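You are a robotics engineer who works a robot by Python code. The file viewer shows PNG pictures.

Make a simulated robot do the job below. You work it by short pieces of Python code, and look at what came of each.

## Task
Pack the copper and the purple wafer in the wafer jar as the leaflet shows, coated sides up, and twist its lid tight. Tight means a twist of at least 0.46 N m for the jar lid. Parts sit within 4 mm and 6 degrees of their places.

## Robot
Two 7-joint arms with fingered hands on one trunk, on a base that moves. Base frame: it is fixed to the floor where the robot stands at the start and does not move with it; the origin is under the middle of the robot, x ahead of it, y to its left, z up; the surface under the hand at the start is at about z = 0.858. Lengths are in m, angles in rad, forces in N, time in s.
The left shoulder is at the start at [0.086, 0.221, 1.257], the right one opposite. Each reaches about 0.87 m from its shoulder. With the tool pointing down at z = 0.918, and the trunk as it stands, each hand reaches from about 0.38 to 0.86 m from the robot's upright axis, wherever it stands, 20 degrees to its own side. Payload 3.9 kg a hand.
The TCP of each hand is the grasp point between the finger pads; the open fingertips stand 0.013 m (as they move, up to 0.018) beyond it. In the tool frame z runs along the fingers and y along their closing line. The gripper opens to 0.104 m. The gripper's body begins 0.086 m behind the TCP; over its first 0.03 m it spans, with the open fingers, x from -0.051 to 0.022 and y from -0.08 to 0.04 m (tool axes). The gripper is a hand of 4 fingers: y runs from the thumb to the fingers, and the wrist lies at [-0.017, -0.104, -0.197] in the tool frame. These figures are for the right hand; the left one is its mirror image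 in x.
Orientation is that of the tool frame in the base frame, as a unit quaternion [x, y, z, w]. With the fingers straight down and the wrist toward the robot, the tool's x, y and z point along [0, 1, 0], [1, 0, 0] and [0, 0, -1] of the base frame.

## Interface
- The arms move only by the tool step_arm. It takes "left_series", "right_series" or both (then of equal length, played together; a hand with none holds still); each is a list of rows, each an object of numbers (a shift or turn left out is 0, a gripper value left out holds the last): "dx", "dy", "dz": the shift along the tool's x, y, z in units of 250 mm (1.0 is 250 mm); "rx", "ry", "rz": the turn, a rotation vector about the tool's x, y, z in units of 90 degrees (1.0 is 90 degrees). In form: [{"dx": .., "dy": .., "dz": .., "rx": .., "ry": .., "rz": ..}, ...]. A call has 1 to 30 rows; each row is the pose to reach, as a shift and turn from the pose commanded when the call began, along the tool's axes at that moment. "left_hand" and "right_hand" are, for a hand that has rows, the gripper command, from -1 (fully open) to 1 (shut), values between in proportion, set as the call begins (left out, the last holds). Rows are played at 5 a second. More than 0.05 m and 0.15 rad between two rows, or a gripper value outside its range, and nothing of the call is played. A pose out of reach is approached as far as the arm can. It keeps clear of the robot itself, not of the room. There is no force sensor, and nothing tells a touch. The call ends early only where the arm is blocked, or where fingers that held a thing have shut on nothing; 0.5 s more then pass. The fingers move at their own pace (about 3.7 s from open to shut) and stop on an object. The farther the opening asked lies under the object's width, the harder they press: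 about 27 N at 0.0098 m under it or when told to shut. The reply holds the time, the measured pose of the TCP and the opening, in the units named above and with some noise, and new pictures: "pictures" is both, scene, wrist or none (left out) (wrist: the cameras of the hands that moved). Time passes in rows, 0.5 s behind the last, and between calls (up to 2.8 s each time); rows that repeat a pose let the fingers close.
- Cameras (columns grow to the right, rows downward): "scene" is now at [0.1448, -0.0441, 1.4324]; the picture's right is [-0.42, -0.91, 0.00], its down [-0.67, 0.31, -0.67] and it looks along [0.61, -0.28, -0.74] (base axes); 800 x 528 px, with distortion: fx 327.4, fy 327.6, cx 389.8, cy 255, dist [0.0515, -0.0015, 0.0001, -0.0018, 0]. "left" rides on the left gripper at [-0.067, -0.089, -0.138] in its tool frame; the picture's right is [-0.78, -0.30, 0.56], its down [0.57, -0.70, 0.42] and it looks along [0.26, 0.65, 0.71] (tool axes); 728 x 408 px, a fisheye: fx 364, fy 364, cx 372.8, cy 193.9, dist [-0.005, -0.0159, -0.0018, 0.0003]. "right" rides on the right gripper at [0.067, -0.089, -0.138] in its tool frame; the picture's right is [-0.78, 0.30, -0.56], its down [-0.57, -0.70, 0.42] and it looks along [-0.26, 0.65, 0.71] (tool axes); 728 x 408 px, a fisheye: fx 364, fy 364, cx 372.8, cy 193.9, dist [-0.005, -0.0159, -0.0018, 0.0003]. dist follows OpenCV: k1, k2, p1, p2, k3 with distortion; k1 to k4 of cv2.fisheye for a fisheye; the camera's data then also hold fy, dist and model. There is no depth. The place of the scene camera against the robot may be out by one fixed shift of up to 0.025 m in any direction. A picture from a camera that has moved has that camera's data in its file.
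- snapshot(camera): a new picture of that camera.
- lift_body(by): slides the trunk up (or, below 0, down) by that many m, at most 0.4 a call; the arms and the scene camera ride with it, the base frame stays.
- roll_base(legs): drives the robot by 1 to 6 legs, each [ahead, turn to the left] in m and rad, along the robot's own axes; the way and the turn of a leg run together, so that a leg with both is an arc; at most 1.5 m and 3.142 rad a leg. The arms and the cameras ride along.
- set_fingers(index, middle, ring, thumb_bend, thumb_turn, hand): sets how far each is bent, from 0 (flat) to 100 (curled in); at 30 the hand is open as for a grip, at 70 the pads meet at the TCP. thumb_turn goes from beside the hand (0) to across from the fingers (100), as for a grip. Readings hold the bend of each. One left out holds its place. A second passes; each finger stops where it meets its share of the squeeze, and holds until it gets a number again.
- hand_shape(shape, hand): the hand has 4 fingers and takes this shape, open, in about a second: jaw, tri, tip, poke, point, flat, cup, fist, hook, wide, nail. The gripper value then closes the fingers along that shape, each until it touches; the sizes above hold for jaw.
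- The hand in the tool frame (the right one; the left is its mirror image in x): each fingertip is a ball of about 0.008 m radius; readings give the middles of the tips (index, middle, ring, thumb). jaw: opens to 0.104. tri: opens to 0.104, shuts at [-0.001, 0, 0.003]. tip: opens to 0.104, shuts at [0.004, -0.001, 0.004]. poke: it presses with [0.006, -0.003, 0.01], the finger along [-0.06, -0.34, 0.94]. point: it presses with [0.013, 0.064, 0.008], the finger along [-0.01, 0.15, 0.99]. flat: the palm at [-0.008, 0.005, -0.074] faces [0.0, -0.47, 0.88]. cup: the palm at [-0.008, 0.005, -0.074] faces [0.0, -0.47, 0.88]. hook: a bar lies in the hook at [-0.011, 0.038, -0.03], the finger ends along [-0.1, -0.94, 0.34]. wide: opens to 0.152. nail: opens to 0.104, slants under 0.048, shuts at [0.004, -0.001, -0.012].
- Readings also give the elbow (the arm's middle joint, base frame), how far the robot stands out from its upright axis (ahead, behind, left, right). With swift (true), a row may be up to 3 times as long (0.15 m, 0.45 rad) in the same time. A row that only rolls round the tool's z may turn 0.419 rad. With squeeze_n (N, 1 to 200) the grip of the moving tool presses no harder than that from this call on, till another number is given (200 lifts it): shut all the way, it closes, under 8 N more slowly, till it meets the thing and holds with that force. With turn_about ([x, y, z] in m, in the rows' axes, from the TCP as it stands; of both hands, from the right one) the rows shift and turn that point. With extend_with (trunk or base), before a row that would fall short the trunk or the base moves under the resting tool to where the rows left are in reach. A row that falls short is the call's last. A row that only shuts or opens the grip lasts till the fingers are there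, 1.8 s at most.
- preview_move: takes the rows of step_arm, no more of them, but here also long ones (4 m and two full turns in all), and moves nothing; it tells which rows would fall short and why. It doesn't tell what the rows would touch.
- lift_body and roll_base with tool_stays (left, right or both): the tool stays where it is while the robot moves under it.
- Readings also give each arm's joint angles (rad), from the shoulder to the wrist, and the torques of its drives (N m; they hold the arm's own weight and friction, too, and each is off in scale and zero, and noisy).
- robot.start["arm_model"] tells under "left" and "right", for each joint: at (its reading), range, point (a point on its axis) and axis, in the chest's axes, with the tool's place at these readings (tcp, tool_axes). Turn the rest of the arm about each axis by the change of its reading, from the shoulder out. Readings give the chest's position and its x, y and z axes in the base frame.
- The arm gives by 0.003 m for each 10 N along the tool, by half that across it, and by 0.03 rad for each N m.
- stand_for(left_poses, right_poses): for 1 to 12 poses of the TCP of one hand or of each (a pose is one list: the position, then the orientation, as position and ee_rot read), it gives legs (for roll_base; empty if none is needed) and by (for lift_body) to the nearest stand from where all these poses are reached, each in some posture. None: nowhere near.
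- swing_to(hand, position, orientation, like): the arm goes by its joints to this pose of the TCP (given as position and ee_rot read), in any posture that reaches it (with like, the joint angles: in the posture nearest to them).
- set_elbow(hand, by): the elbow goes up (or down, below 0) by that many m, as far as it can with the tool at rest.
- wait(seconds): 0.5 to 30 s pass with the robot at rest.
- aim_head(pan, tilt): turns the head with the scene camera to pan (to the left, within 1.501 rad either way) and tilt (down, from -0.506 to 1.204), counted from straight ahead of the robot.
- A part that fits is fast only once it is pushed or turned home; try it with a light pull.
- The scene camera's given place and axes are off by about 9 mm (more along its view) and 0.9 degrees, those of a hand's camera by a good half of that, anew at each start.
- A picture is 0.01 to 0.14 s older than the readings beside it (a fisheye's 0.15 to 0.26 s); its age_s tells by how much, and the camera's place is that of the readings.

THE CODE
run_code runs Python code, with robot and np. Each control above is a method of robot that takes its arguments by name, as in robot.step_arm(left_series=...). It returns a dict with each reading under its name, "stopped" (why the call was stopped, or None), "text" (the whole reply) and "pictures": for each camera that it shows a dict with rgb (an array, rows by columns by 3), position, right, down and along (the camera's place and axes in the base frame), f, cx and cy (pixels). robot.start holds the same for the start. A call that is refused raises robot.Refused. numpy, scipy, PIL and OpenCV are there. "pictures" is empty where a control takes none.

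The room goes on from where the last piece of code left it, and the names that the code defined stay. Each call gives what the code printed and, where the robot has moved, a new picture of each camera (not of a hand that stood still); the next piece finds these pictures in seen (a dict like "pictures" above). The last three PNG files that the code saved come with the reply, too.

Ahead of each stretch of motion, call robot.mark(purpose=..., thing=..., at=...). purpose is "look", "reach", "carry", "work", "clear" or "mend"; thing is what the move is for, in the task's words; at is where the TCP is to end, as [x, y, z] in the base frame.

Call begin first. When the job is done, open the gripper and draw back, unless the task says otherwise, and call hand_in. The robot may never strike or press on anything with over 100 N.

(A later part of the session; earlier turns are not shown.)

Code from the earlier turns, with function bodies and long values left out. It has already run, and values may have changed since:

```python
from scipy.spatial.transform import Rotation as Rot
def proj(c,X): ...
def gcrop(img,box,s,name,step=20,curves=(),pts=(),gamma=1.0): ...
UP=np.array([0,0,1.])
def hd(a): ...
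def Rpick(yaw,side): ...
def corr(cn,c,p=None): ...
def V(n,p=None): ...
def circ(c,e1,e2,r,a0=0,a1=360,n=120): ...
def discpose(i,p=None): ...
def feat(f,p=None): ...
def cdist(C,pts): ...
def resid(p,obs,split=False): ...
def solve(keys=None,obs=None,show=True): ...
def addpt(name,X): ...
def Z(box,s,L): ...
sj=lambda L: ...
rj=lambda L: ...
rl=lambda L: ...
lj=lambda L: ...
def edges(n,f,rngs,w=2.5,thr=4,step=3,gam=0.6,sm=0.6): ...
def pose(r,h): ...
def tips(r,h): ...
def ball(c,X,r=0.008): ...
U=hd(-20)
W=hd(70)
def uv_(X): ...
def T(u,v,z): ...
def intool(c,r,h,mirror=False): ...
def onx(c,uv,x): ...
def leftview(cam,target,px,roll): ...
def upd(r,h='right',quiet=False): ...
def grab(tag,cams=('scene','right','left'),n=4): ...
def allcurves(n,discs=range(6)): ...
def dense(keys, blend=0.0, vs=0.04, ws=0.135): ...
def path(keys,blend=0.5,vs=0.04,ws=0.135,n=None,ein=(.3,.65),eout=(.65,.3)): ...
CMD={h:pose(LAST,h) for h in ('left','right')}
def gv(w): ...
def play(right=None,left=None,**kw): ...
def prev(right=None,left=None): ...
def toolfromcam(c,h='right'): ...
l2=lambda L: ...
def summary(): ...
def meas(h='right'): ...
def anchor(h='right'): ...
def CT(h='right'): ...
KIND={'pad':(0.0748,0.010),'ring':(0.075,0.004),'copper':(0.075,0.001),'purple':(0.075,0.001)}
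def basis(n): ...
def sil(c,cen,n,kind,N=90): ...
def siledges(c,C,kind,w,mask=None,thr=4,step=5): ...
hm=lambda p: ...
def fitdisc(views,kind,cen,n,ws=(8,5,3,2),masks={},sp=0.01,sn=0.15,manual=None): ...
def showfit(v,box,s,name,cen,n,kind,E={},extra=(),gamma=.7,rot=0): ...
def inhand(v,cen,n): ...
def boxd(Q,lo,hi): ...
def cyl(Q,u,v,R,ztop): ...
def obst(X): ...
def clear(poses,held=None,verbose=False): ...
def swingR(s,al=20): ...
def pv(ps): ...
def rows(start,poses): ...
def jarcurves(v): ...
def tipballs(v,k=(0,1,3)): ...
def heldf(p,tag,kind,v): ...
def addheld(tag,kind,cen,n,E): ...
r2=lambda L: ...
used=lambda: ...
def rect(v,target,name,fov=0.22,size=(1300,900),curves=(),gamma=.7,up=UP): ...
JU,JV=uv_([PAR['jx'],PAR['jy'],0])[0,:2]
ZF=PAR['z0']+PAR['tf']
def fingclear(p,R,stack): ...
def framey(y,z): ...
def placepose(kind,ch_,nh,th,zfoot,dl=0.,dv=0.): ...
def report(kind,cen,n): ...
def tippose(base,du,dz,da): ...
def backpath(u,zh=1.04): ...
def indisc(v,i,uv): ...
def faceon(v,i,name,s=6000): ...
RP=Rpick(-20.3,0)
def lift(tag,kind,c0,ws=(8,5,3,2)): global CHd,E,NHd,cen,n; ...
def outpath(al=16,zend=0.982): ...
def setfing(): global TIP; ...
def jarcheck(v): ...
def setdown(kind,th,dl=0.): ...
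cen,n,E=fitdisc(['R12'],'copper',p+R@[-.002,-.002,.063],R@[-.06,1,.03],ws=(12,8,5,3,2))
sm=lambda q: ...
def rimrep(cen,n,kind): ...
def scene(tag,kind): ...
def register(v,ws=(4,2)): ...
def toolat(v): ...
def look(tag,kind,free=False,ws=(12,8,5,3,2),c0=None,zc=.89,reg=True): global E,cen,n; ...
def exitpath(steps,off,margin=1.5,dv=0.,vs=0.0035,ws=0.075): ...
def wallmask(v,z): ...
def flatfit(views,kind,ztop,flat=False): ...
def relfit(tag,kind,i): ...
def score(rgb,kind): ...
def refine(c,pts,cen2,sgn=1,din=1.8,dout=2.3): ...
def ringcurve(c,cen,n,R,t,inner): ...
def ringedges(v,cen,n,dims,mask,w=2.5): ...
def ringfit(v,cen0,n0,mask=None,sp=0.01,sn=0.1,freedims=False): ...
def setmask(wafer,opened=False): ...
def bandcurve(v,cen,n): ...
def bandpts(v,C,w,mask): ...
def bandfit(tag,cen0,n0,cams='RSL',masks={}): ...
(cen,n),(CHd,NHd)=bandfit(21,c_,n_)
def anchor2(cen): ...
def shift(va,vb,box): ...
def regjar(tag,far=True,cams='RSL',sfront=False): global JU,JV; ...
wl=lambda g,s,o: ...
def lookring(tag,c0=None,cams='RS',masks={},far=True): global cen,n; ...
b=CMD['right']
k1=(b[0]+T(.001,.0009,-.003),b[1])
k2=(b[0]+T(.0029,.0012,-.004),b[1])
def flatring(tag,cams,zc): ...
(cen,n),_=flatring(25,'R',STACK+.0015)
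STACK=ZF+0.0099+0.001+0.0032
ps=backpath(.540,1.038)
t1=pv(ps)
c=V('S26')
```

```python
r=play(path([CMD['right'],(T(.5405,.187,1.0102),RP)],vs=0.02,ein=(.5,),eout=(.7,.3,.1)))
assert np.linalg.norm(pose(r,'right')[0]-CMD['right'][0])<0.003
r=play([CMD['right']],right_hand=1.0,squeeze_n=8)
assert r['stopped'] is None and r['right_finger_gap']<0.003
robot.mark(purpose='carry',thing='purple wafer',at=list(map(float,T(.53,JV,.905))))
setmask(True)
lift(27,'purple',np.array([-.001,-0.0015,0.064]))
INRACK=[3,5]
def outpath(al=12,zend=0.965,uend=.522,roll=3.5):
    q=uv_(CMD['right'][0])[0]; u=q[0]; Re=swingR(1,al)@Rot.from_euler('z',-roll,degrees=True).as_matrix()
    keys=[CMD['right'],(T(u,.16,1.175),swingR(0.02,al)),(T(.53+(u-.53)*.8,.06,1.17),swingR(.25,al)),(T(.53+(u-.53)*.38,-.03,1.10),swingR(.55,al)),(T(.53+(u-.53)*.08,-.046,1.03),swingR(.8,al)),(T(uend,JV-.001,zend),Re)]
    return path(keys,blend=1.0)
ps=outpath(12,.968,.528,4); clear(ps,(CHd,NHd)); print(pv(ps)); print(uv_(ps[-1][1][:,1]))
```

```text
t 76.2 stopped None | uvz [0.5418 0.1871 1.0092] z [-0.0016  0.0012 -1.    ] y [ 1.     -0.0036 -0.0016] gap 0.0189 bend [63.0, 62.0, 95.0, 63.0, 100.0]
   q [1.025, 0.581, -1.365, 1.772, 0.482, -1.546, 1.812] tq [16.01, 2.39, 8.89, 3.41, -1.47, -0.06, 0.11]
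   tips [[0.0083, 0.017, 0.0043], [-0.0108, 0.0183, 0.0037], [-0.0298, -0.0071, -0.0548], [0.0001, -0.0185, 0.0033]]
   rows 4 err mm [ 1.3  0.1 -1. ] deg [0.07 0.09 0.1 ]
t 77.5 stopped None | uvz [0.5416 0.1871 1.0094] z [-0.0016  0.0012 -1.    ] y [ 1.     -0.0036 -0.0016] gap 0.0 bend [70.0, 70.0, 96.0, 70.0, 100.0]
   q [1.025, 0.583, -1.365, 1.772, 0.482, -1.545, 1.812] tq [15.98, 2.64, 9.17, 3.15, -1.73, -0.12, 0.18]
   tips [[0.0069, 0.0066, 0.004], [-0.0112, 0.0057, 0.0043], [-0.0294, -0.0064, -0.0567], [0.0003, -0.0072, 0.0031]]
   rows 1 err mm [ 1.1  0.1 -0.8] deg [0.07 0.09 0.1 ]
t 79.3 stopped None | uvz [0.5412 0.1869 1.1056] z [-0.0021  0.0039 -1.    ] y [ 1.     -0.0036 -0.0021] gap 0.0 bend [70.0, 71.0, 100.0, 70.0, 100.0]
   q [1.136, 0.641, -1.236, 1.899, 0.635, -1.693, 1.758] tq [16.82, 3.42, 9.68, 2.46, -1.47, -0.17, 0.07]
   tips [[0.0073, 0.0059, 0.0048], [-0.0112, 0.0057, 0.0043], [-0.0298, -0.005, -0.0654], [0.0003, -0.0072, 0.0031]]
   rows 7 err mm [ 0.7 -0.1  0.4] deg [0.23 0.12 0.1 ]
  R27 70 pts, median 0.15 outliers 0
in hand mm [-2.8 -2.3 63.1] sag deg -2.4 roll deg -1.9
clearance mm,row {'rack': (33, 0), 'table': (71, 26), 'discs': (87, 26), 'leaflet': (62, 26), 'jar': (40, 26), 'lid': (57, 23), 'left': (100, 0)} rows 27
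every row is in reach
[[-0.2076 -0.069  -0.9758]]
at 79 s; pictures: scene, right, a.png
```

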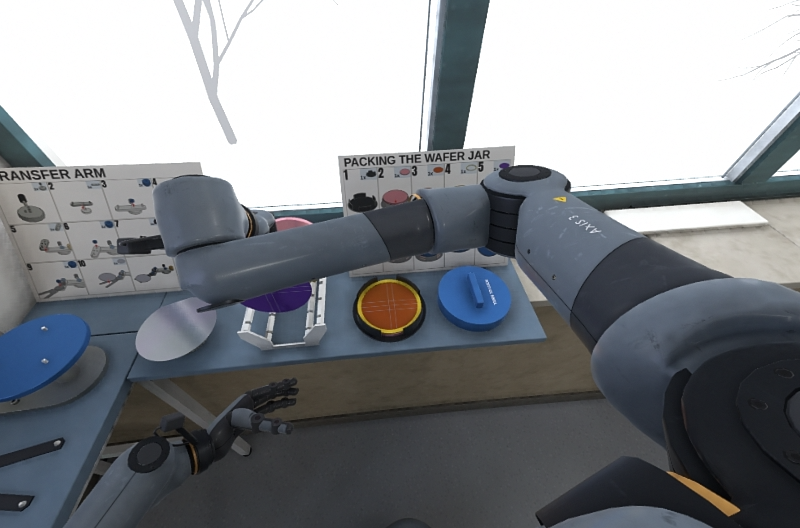

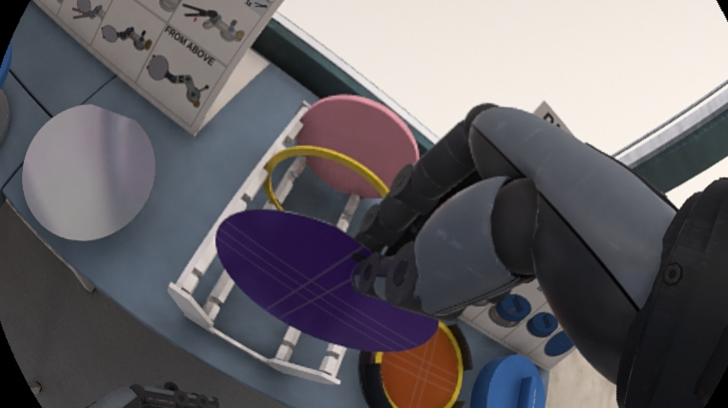

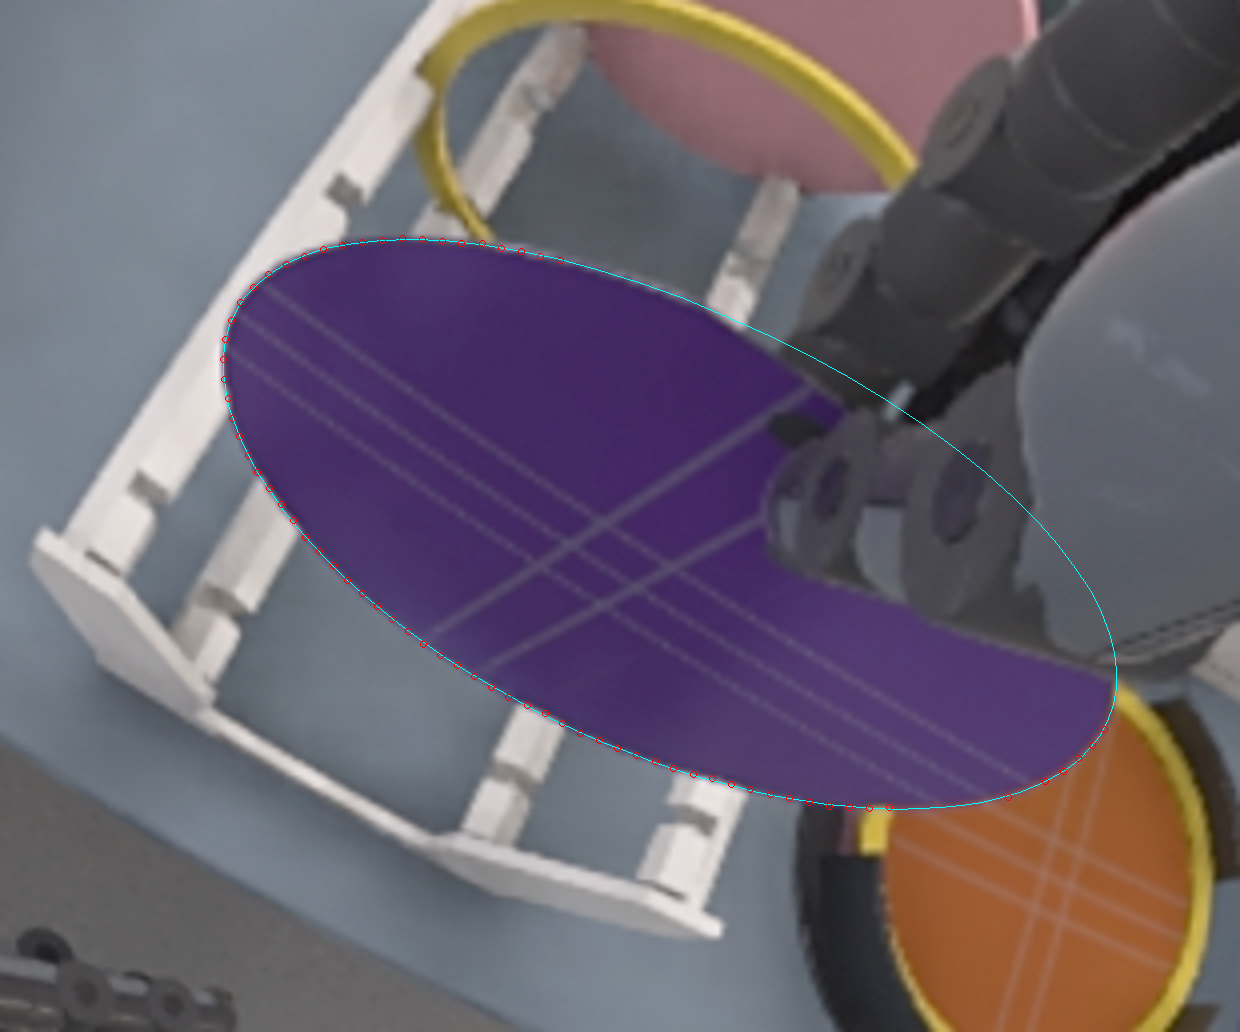

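```python
def outpath(al=12,zend=0.965,uend=.522,roll=3.5,zt=1.175):
    q=uv_(CMD['right'][0])[0]; u=q[0]; Re=swingR(1,al)@Rot.from_euler('z',-roll,degrees=True).as_matrix(); h=zt-zend
    keys=[CMD['right'],(T(u,.165,zt),swingR(0.02,al)),(T(.53+(u-.53)*.8,.06,zt-.005),swingR(.25,al)),(T(.53+(u-.53)*.38,-.02,zend+.64*h),swingR(.55,al)),(T(.53+(u-.53)*.08,-.042,zend+.31*h),swingR(.8,al)),(T(uend,JV-.002,zend),Re)]
    return path(keys,blend=1.0,eout=(.65,.3,.1))
ps=outpath(12,.968,.528,2.6,1.135); clear(ps,(CHd,NHd)); t1=pv(ps); print(t1); assert t1=='every row is in reach'
r=play(ps)
def look(tag,kind,free=False,ws=(12,8,5,3,2),c0=None,zc=.89,far=True):
    global cen,n,E
    grab(tag); Rv,Lv,Sv='R%s'%tag,'L%s'%tag,'S%s'%tag; regjar(tag,far)
    p,R=toolat(Rv); print('tool',uv_(p)[0],'minus cmd mm',(uv_(p-CMD['right'][0])[0]*1000).round(1),{k:float(v) for k,v in fingclear(p,R,STACK).items()})
    if c0 is None: c0=(p+R@CHd,R@NHd) if not free else (T(JU,JV,STACK+KIND[kind][1]/2),-UP)
    cen,n,E=fitdisc([Rv],kind,*c0,ws=ws); n=n*np.sign(-n[2]); res=inhand(Rv,cen,n); report(kind,cen,n); Rr,t=KIND[kind]
    y0=proj(V(Sv),cen)[0,1]; c2,n2,_=fitdisc([Rv,Sv],kind,cen,n,ws=(3,2),masks={Sv:lambda q:q[1]>y0+12}); report(kind,c2,n2)
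    showfit(Rv,(150,120,470,408),3.6,'a.png',cen,n,kind,E,jarcurves(Rv),gamma=.6)
    e1,e2=basis(n); rect(Lv,T(.54,JV,zc),'b.png',0.2,(1200,700),[circ(cen+n*s*t/2,e1,e2,Rr) for s in (-1,1)][:1+(t>.002)],gamma=.6); scene(tag,kind)
    return res
CHd,NHd=look(28,'purple',ws=(20,12,8,5,3,2),zc=.93,far=False)
```

```text
clearance mm,row {'rack': (31, 0), 'table': (71, 26), 'discs': (88, 25), 'leaflet': (62, 25), 'jar': (39, 26), 'lid': (54, 21), 'left': (99, 0)} rows 27
every row is in reach
t 85.2 stopped None | uvz [ 0.5296 -0.0403  0.9683] z [ 0.9777  0.0018 -0.2098] y [-0.2095 -0.0427 -0.9769] gap 0.0 bend [70.0, 70.0, 100.0, 70.0, 100.0]
   q [1.258, 1.025, -2.161, 2.196, 0.185, -1.316, -0.761] tq [12.1, 4.75, 5.46, 2.96, -1.15, -0.58, 0.04]
   tips [[0.0073, 0.0059, 0.0048], [-0.0112, 0.0057, 0.0043], [-0.0298, -0.005, -0.0654], [0.0002, -0.0054, 0.0033]]
   rows 27 err mm [ 1.6 -0.7  0.3] deg [0.17 0.11 0.27]
 jar at 0.5912 -0.0376 rms 0.24
tool [ 0.5296 -0.0394  0.9694] minus cmd mm [1.6 0.1 1.4] {'table': 73.4, 'plate': 71.3, 'stack': 60.0}
  R28 72 pts, median 0.1 outliers 0
in hand mm [-1.9  2.8 63.8] sag deg 2.4 roll deg -2.6
centre off jar mm [ 0.1 -0.3 77.5] tilt,roll [14.7 -0.1] foot [-2.4 -0.3 58.3] near [ 2.5 -0.4 96.3]
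  R28 72 pts, median 0.12 outliers 0
  S28 22 pts, median 0.29 outliers 0
centre off jar mm [-0.  -0.3 77.7] tilt,roll [14.7 -0.1] foot [-2.6 -0.3 58.4] near [ 2.3 -0.4 96.4]
at 85 s; pictures: scene, right, a.png, b.png, c.png
```

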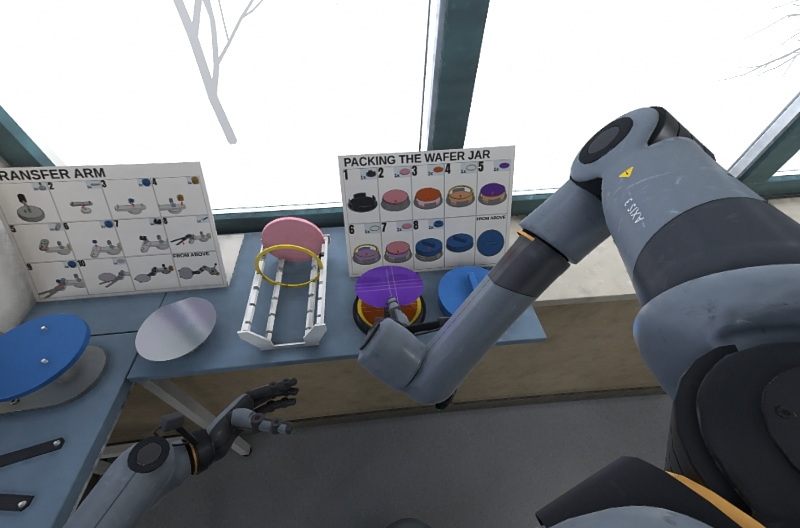

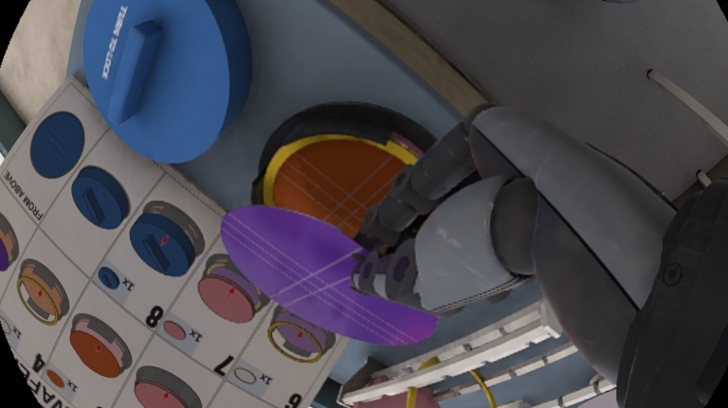

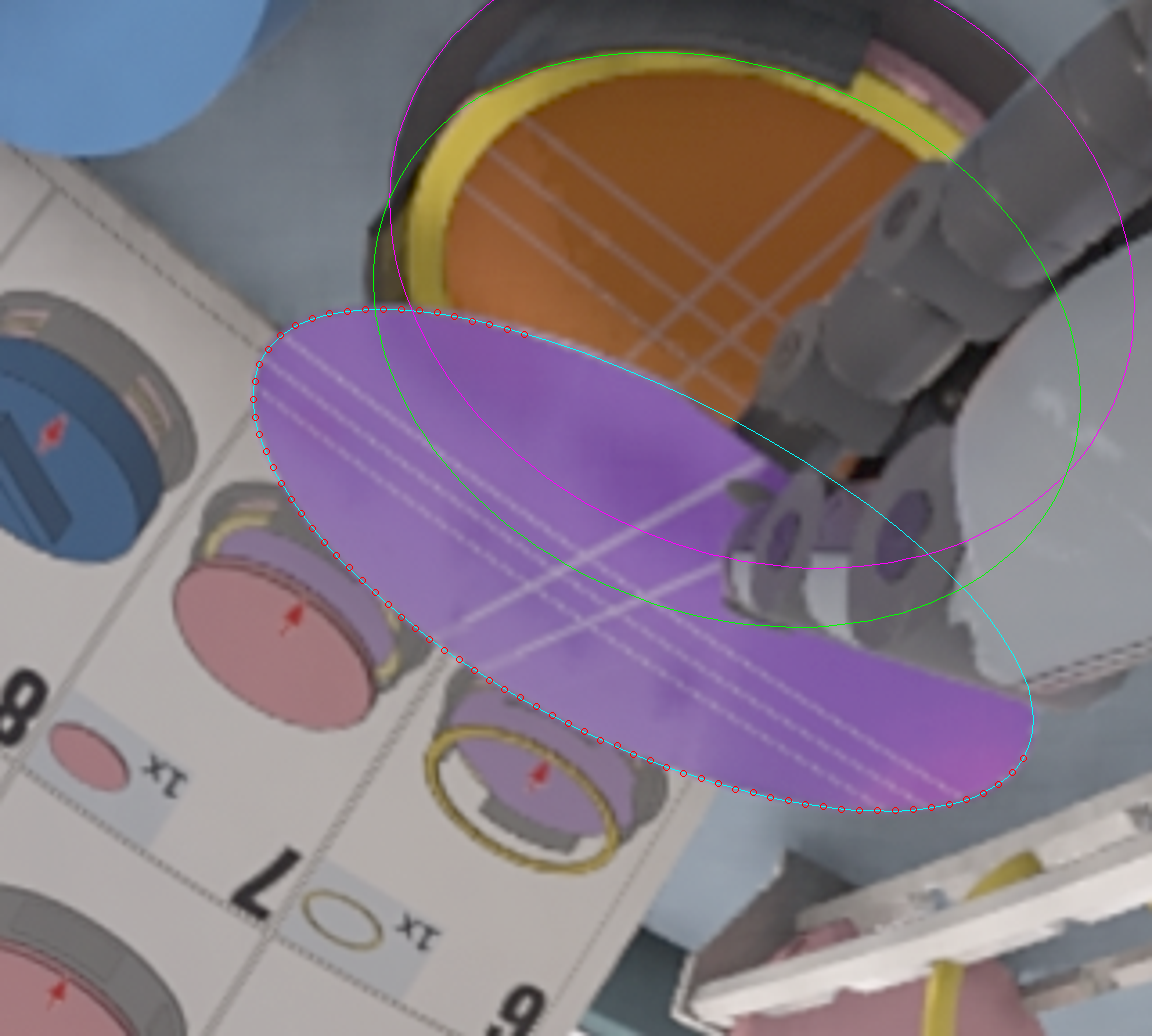

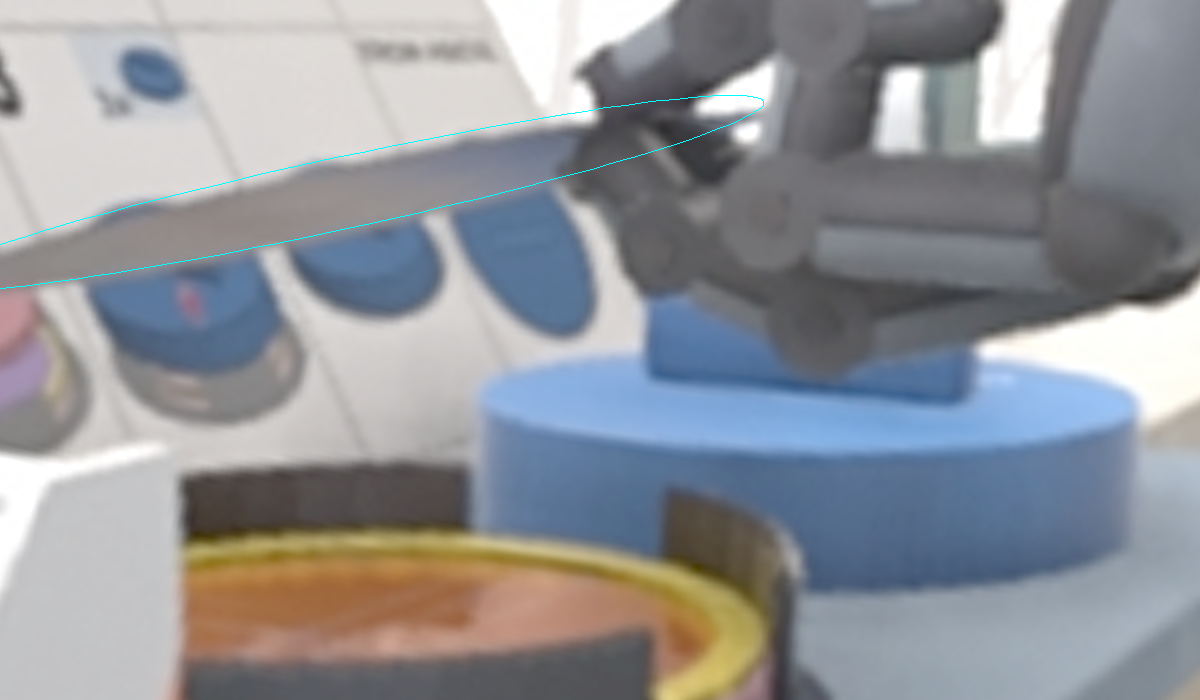

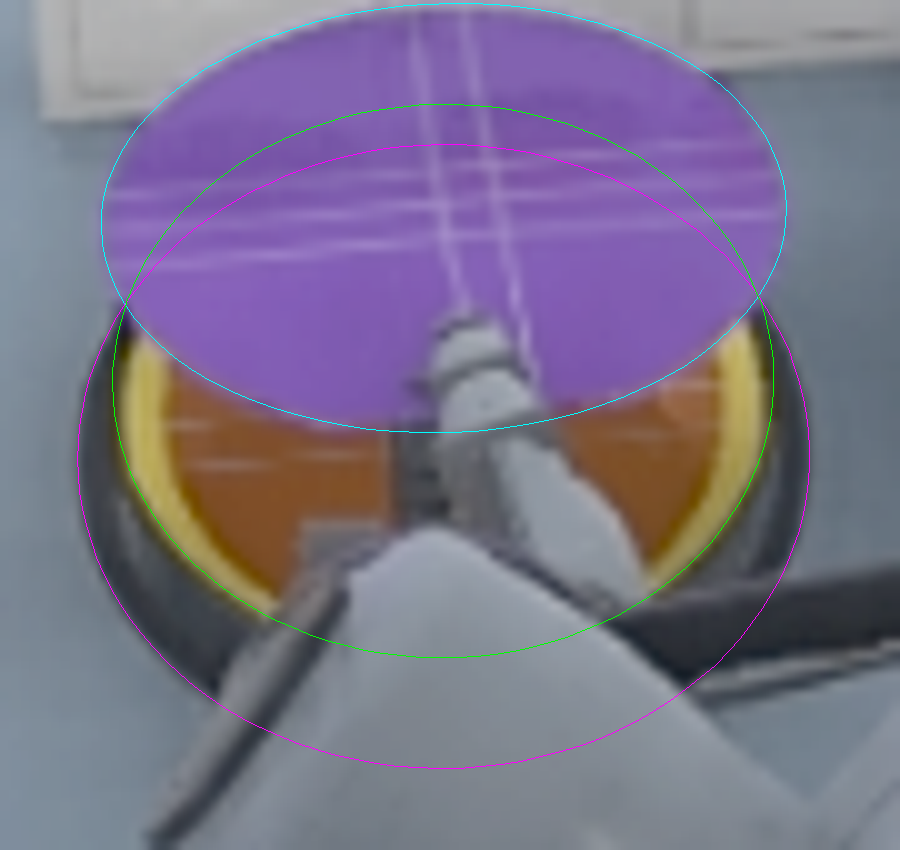

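```python
setfing()
b=CMD['right']; e=(b[0]+T(.0003,.0002,-.0562),b[1])
r=play(path([b,e],vs=0.015,ein=(.5,),eout=(.7,.45,.25,.1)))
look(29,'purple'); rimrep(cen,n,'purple')
```

```text
t 86.9 stopped None | uvz [ 0.5304 -0.04    0.9116] z [ 0.9778 -0.0021 -0.2097] y [-0.2096 -0.0423 -0.9769] gap 0.0 bend [70.0, 70.0, 100.0, 70.0, 100.0]
   q [1.169, 0.906, -2.187, 2.019, 0.133, -1.267, -0.689] tq [12.24, 4.3, 5.58, 2.83, -0.89, -0.66, 0.01]
   tips [[0.0073, 0.0059, 0.0048], [-0.0112, 0.0057, 0.0043], [-0.0298, -0.005, -0.0654], [0.0002, -0.0054, 0.0033]]
   rows 7 err mm [ 2.1 -0.7 -0.2] deg [0.15 0.1  0.05]
 jar at 0.5917 -0.0377 rms 0.43
tool [ 0.5302 -0.0395  0.913 ] minus cmd mm [ 1.9 -0.1  1.2] {'table': 17.3, 'plate': 16.4, 'stack': 9.1}
  R29 72 pts, median 0.11 outliers 0
in hand mm [-1.8  2.9 64. ] sag deg 2.6 roll deg -2.7
centre off jar mm [ 0.4 -0.4 21. ] tilt,roll [14.7 -0.2] foot [-2.2 -0.4  1.7] near [ 2.8 -0.5 39.8]
  R29 72 pts, median 0.11 outliers 0
  S29 22 pts, median 0.3 outliers 0
centre off jar mm [ 0.1 -0.5 21.2] tilt,roll [14.8 -0.1] foot [-2.5 -0.4  1.8] near [ 2.5 -0.5 40. ]
-160 r 72.7 over wall top 23.2 | -135 r 73.9 over wall top 18.6 | -108 r 75.1 over wall top 11.0 | -72 r 75.2 over wall top -0.8 | -45 r 74.3 over wall top -8.3 | -18 r 73.2 over wall top -12.9 | 18 r 72.9 over wall top -12.7 | 45 r 73.7 over wall top -8.0 | 72 r 74.5 over wall top -0.3 | 108 r 74.2 over wall top 11.5 | 135 r 73.2 over wall top 19.0 | 160 r 72.4 over wall top 23.3 |
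at 87 s; pictures: scene, right, a.png, b.png, c.png
```

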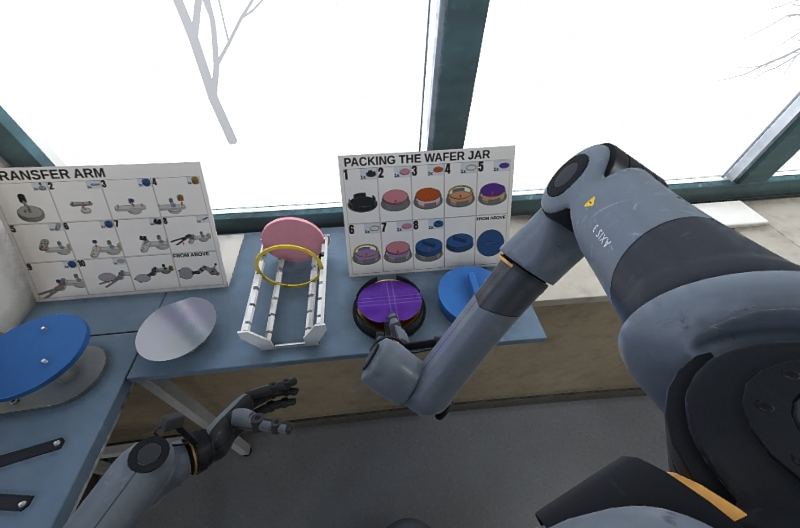

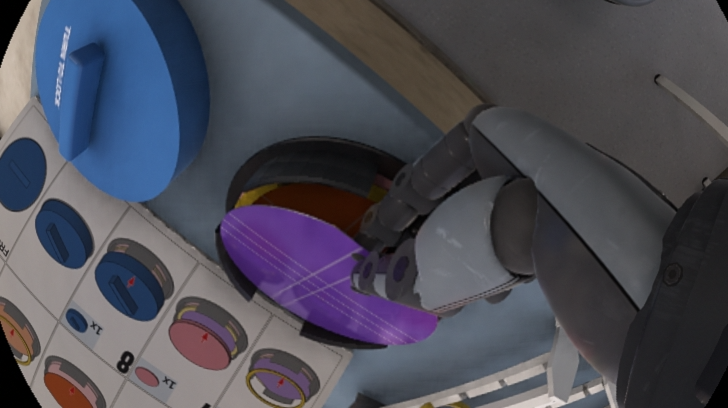

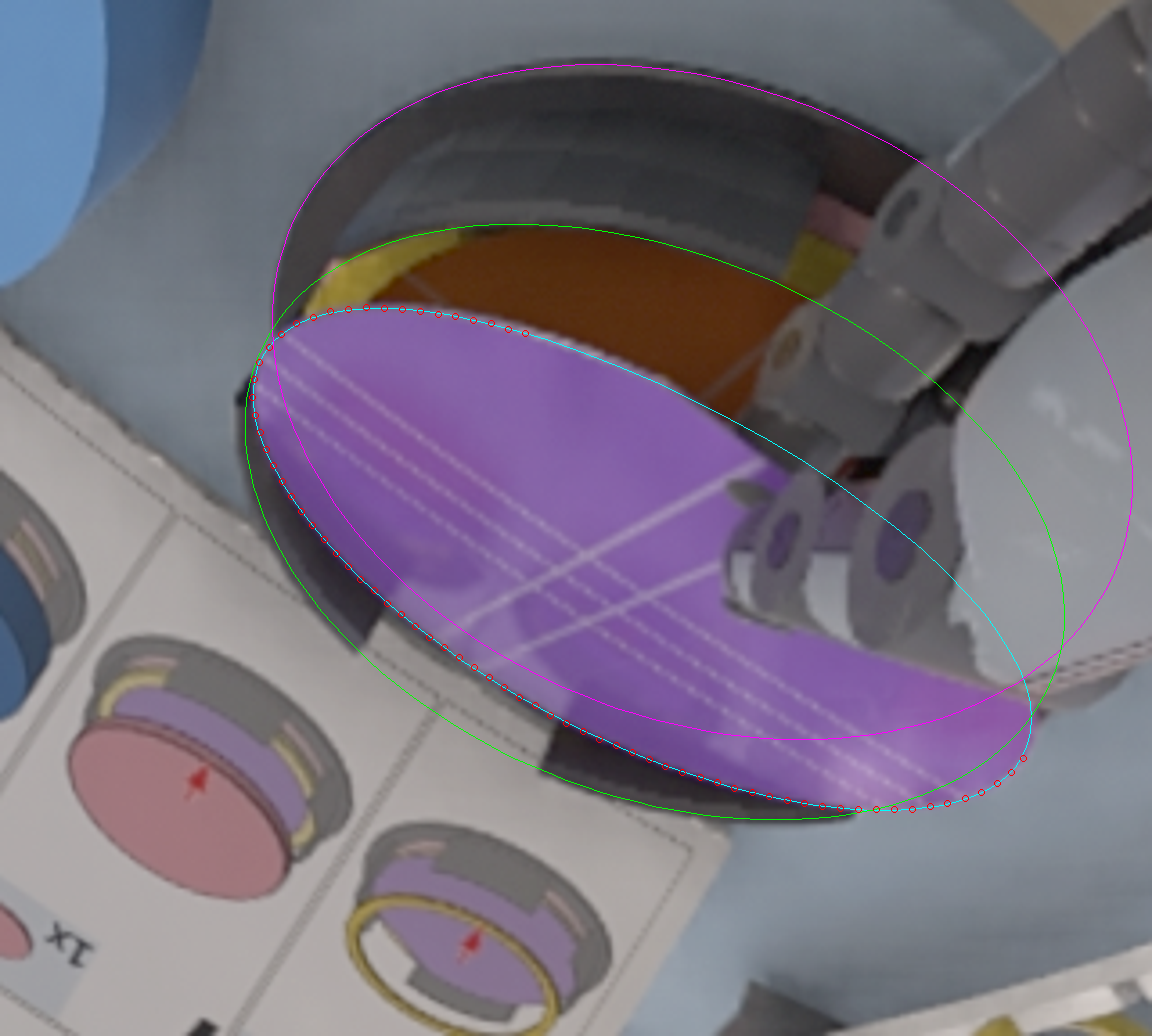

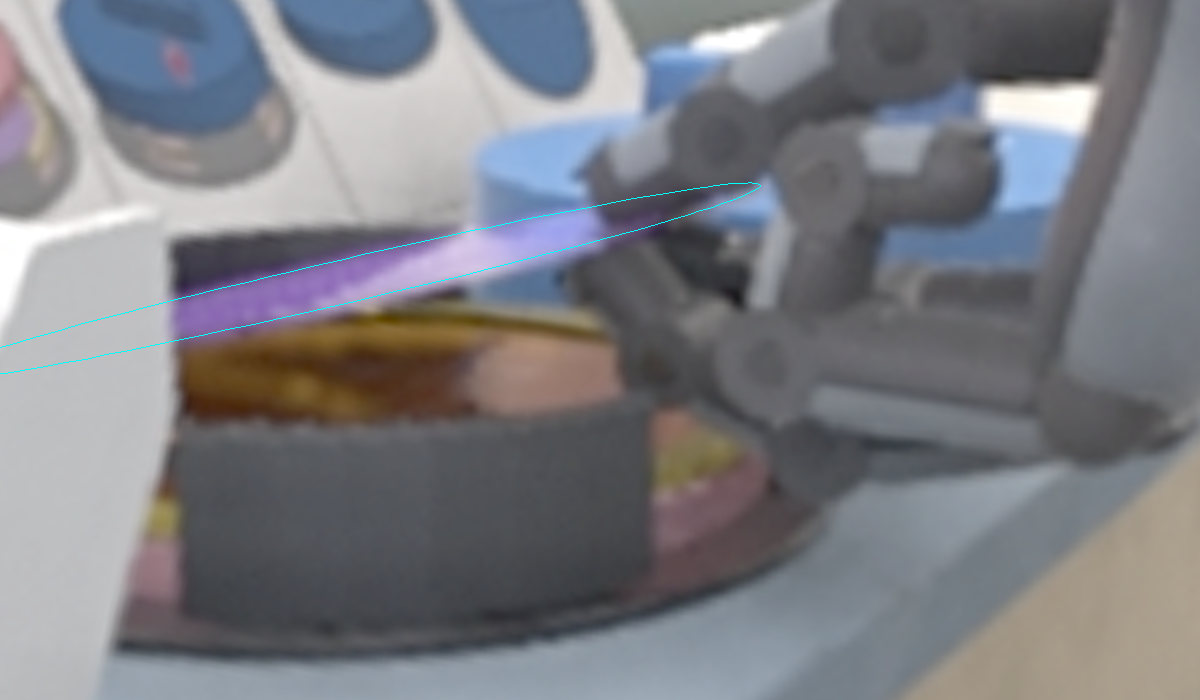

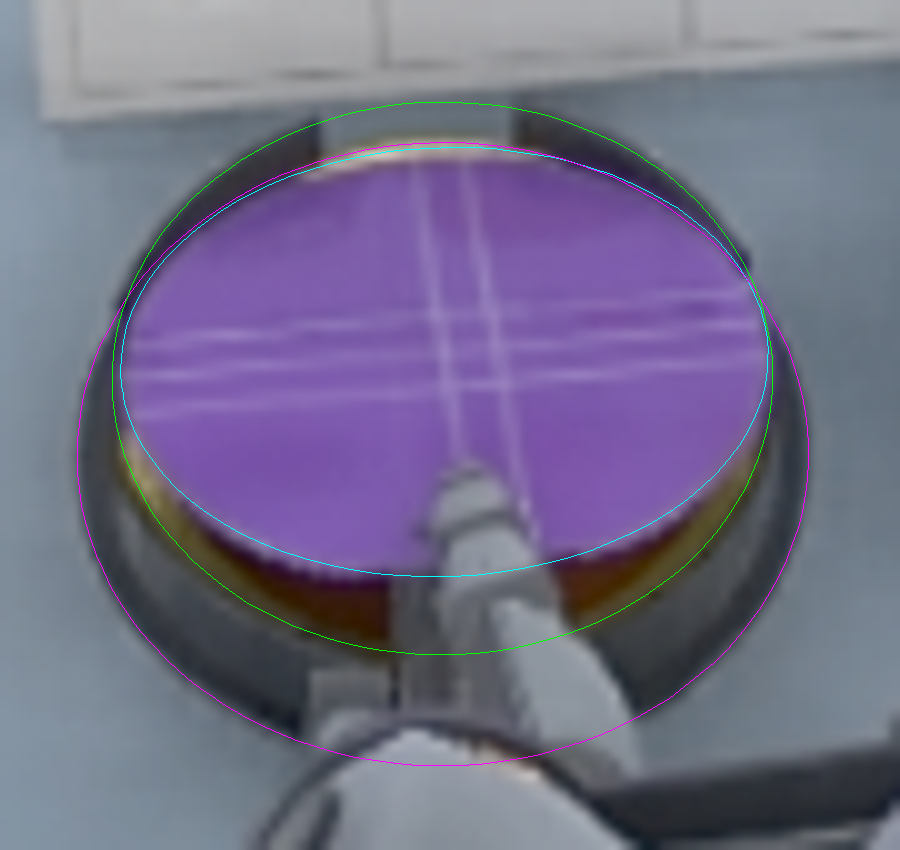

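```python
b=CMD['right']; e=tippose(b,.002,-.0052,-1.6); e=(e[0]+W*.0004,e[1])
r=play(path([b,e],ein=(),eout=(1,1,.3)))
r=upd(robot.set_fingers(thumb_bend=58,hand='right')); setfing(); setmask(True,True)
look(30,'purple'); rimrep(cen,n,'purple')
```

```text
t 87.8 stopped None | uvz [ 0.5321 -0.0416  0.9064] z [ 0.9835 -0.0034 -0.1811] y [-0.1811 -0.0451 -0.9824] gap 0.0 bend [70.0, 70.0, 100.0, 70.0, 100.0]
   q [1.148, 0.881, -2.19, 1.983, 0.105, -1.285, -0.672] tq [12.56, 4.38, 5.17, 2.73, -1.01, -0.82, 0.08]
   tips [[0.0073, 0.0059, 0.0048], [-0.0112, 0.0057, 0.0043], [-0.0298, -0.005, -0.0654], [0.0002, -0.0054, 0.0033]]
   rows 3 err mm [ 2.  -2.7 -0.1] deg [-0.02  0.04  0.01]
t 89.1 stopped None | uvz [ 0.532  -0.0416  0.9064] z [ 0.9842 -0.0032 -0.1773] y [-0.1772 -0.0445 -0.9832] gap 0.0166 bend [70.0, 70.0, 100.0, 69.0, 100.0]
   q [1.148, 0.881, -2.19, 1.984, 0.105, -1.285, -0.672] tq [12.65, 4.37, 5.39, 2.84, -0.94, -0.69, 0.02]
   tips [[0.0073, 0.0059, 0.0048], [-0.0112, 0.0057, 0.0043], [-0.0298, -0.005, -0.0654], [-0.0035, -0.0244, 0.0036]]
 jar at 0.592 -0.0377 rms 0.31
tool [ 0.5319 -0.0397  0.9063] minus cmd mm [ 1.8 -0.8 -0.2] {'table': 9.4, 'plate': 8.3, 'stack': 1.7}
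  R30 54 pts, median 0.1 outliers 0
in hand mm [-2.3  1.8 65.1] sag deg 3.0 roll deg -1.6
centre off jar mm [ 3.6 -0.3 17. ] tilt,roll [13.4  1.1] foot [ 1.5 -0.6 -0.7] near [ 5.6  0.1 34.2]
  R30 54 pts, median 0.11 outliers 0
  S30 22 pts, median 0.09 outliers 0
centre off jar mm [ 0.2 -0.1 19.2] tilt,roll [13.7  1.3] foot [-2.  -0.5  1.2] near [ 2.3  0.3 36.8]
-160 r 69.8 over wall top 18.2 | -135 r 71.6 over wall top 14.7 | -108 r 74.0 over wall top 8.1 | -72 r 76.3 over wall top -2.7 | -45 r 76.9 over wall top -10.0 | -18 r 76.7 over wall top -14.8 | 18 r 76.4 over wall top -15.7 | 45 r 76.1 over wall top -12.0 | 72 r 75.6 over wall top -5.5 | 108 r 73.6 over wall top 5.3 | 135 r 71.5 over wall top 12.6 | 160 r 69.9 over wall top 17.2 |
at 89 s; pictures: scene, right, a.png, b.png, c.png
```

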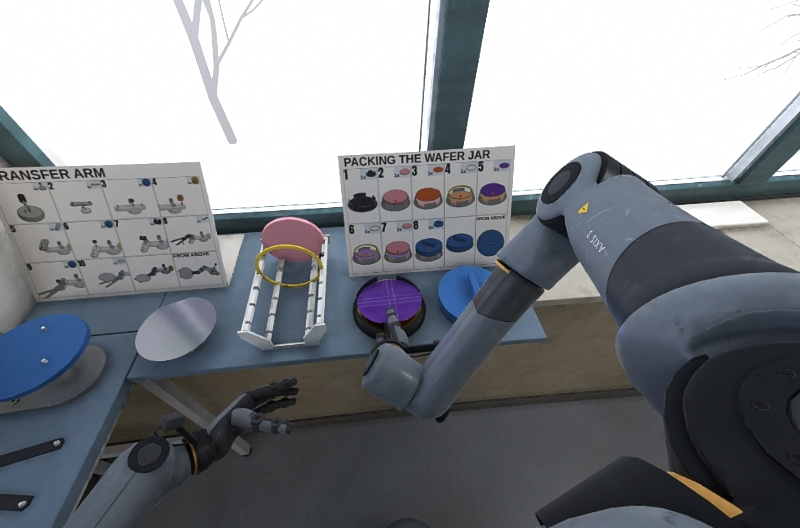

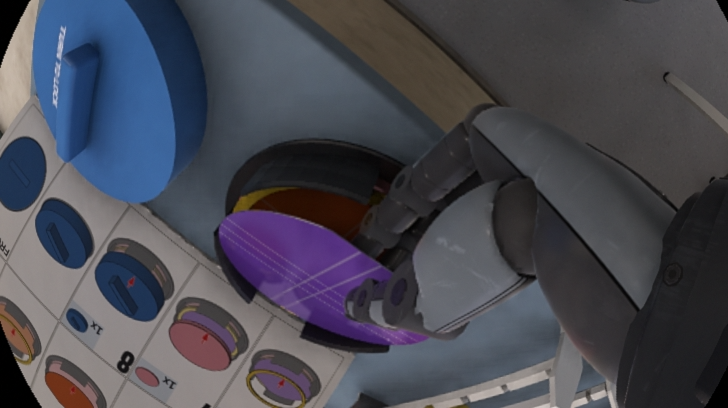

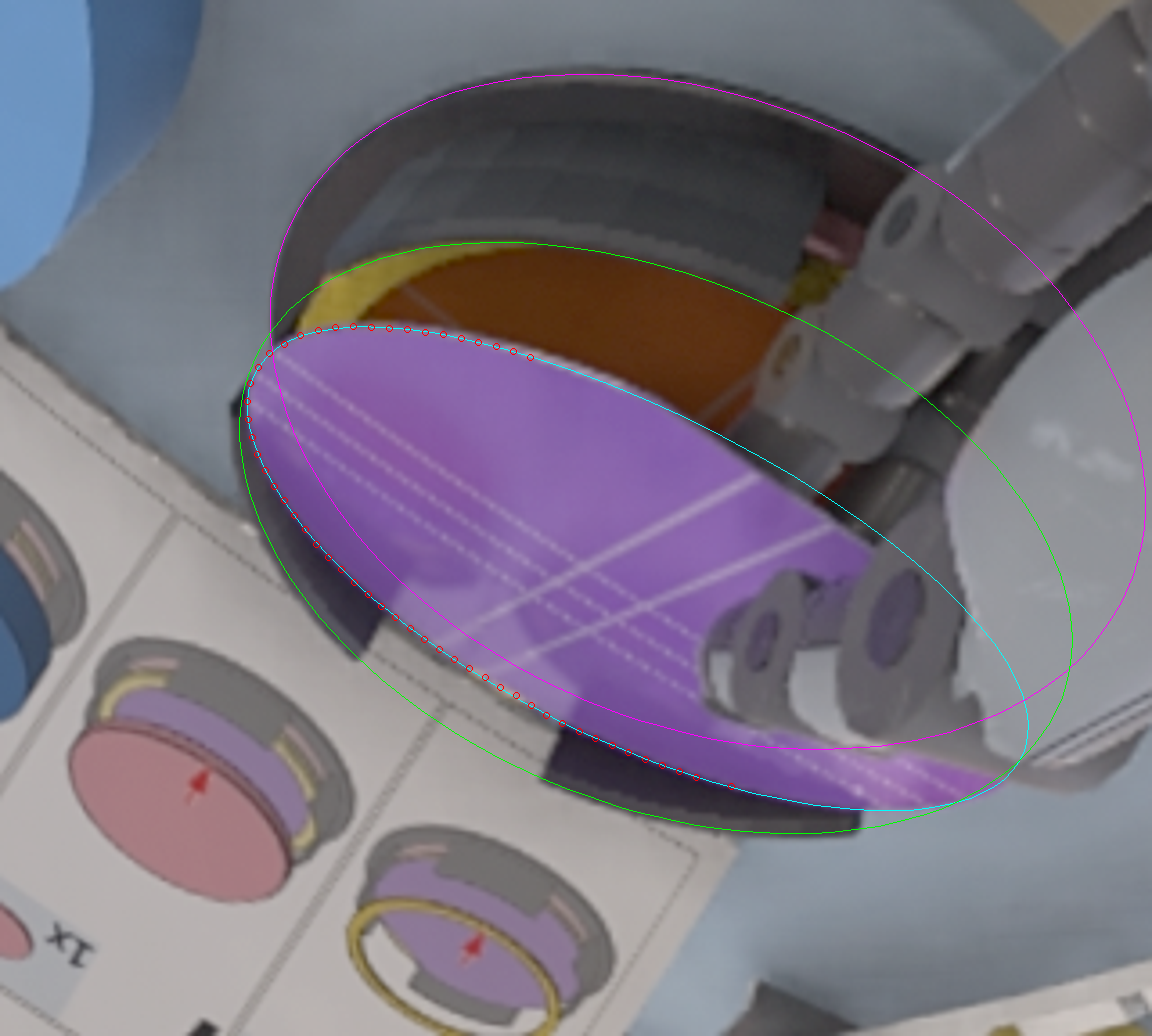

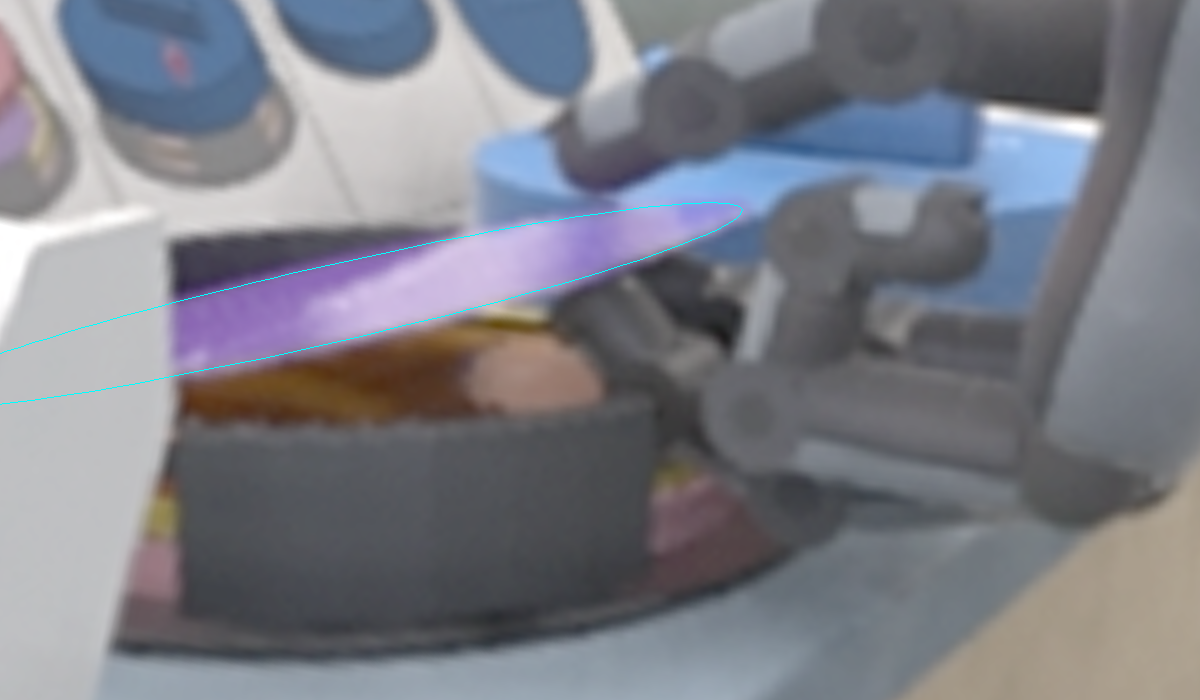

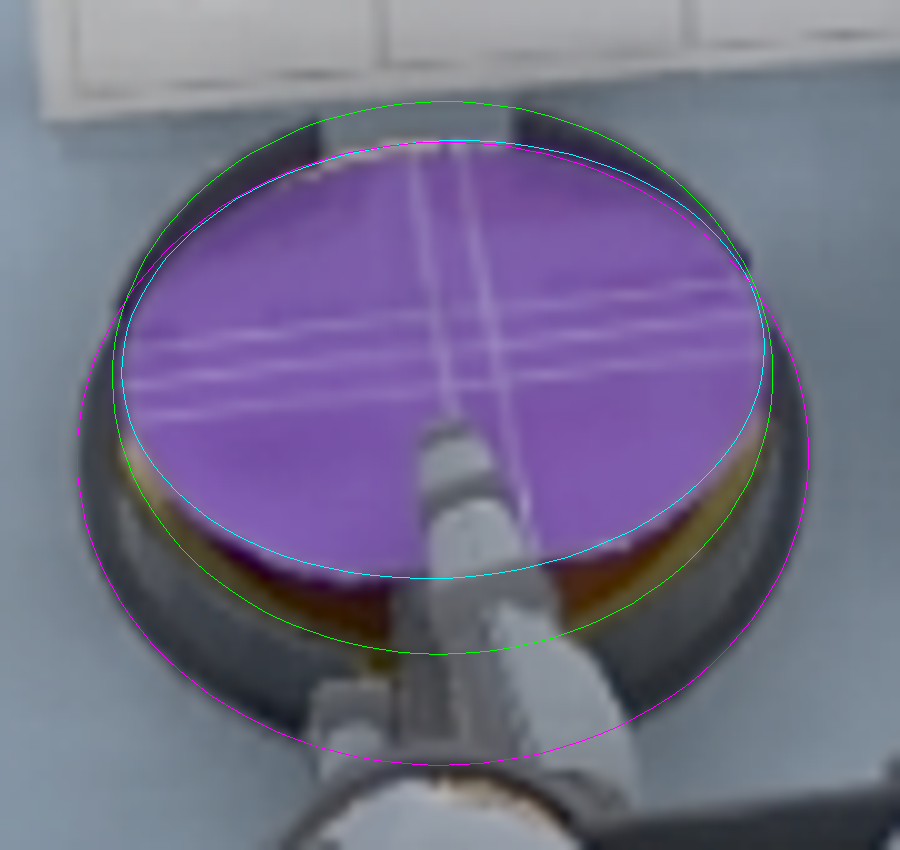

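```python
ps=exitpath([(-.003,16),(-.0065,32),(-.012,35),(-.018,36),(-.024,36),(-.030,36)],T(.0015,-.0008,.0002),margin=1.3,dv=0.0005)
t1=pv(ps); print(t1); assert t1=='every row is in reach'
robot.mark(purpose='clear',thing='purple wafer',at=list(map(float,ps[-1][0])))
r=play(ps)
grab(31); regjar(31,far=False,cams='RL')
cen=flatfit(['R31'],'purple',STACK+.001,True)
showfit('R31',(130,160,470,408),3.6,'a.png',cen,UP,'purple',{},jarcurves('R31'),gamma=.6)
rect('L31',T(.54,JV,.88),'b.png',0.17,(1300,700),[circ(cen,U,W,.075)],gamma=.6);
```

```text
[-57.9  -0.8  23.6] 13.0 {'table': 10.2, 'plate': 9.7, 'stack': 2.9}
[-58.7  -0.7  21.6] 17.0 {'table': 11.1, 'plate': 11.5, 'stack': 3.5}
[-59.5  -0.7  19.7] 21.0 {'table': 12.2, 'plate': 13.4, 'stack': 2.5}
[-60.3  -0.6  17.8] 25.0 {'table': 13.3, 'plate': 14.0, 'stack': 1.6}
[-61.2  -0.5  16.1] 29.0 {'table': 14.8, 'plate': 14.6, 'stack': 1.0}
[-62.1  -0.5  14.6] 34.0 {'table': 16.4, 'plate': 14.7, 'stack': 0.8}
[-63.   -0.4  13.1] 38.0 {'table': 17.1, 'plate': 14.4, 'stack': 0.9}
[-64.5  -0.3  11.6] 42.0 {'table': 16.7, 'plate': 14.0, 'stack': 1.5}
[-67.9  -0.3  10.2] 44.0 {'table': 16.0, 'plate': 13.3, 'stack': 1.4}
[-71.3  -0.3   9.1] 46.0 {'table': 15.3, 'plate': 12.5, 'stack': 1.6}
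[-74.7  -0.3   8.2] 46.0 {'table': 14.5, 'plate': 12.1, 'stack': 1.5}
[-77.9  -0.3   6.8] 46.0 {'table': 13.2, 'plate': 11.8, 'stack': 0.6}
[-81.   -0.3   5.3] 46.0 {'table': 11.7, 'plate': 11.0, 'stack': 1.2}
[-84.2  -0.3   4.2] 46.0 {'table': 10.5, 'plate': 10.7, 'stack': 3.2}
[-87.5  -0.3   3.2] 46.0 {'table': 9.5, 'plate': 10.6, 'stack': 5.9}
every row is in reach
t 92.5 stopped None | uvz [ 0.5057 -0.0395  0.885 ] z [ 0.6894 -0.0019 -0.7244] y [-0.7238 -0.041  -0.6888] gap 0.0189 bend [70.0, 70.0, 100.0, 60.0, 100.0]
   q [1.339, 1.004, -2.117, 2.056, 0.906, -0.838, -1.19] tq [14.31, 4.92, 6.32, 1.84, -0.66, -0.15, 0.02]
   tips [[0.0072, 0.0071, 0.0038], [-0.0112, 0.0057, 0.0043], [-0.0298, -0.005, -0.0654], [-0.0031, -0.0262, 0.0031]]
   rows 15 err mm [ 1.2 -1.1 -0.6] deg [ 0.09  0.02 -0.05]
 jar at 0.5918 -0.0379 rms 0.33
purple ['R31'] off centre mm [1.1 0.6] 63 pts, median px 0.12
at 92 s; pictures: scene, right, a.png, b.png
```

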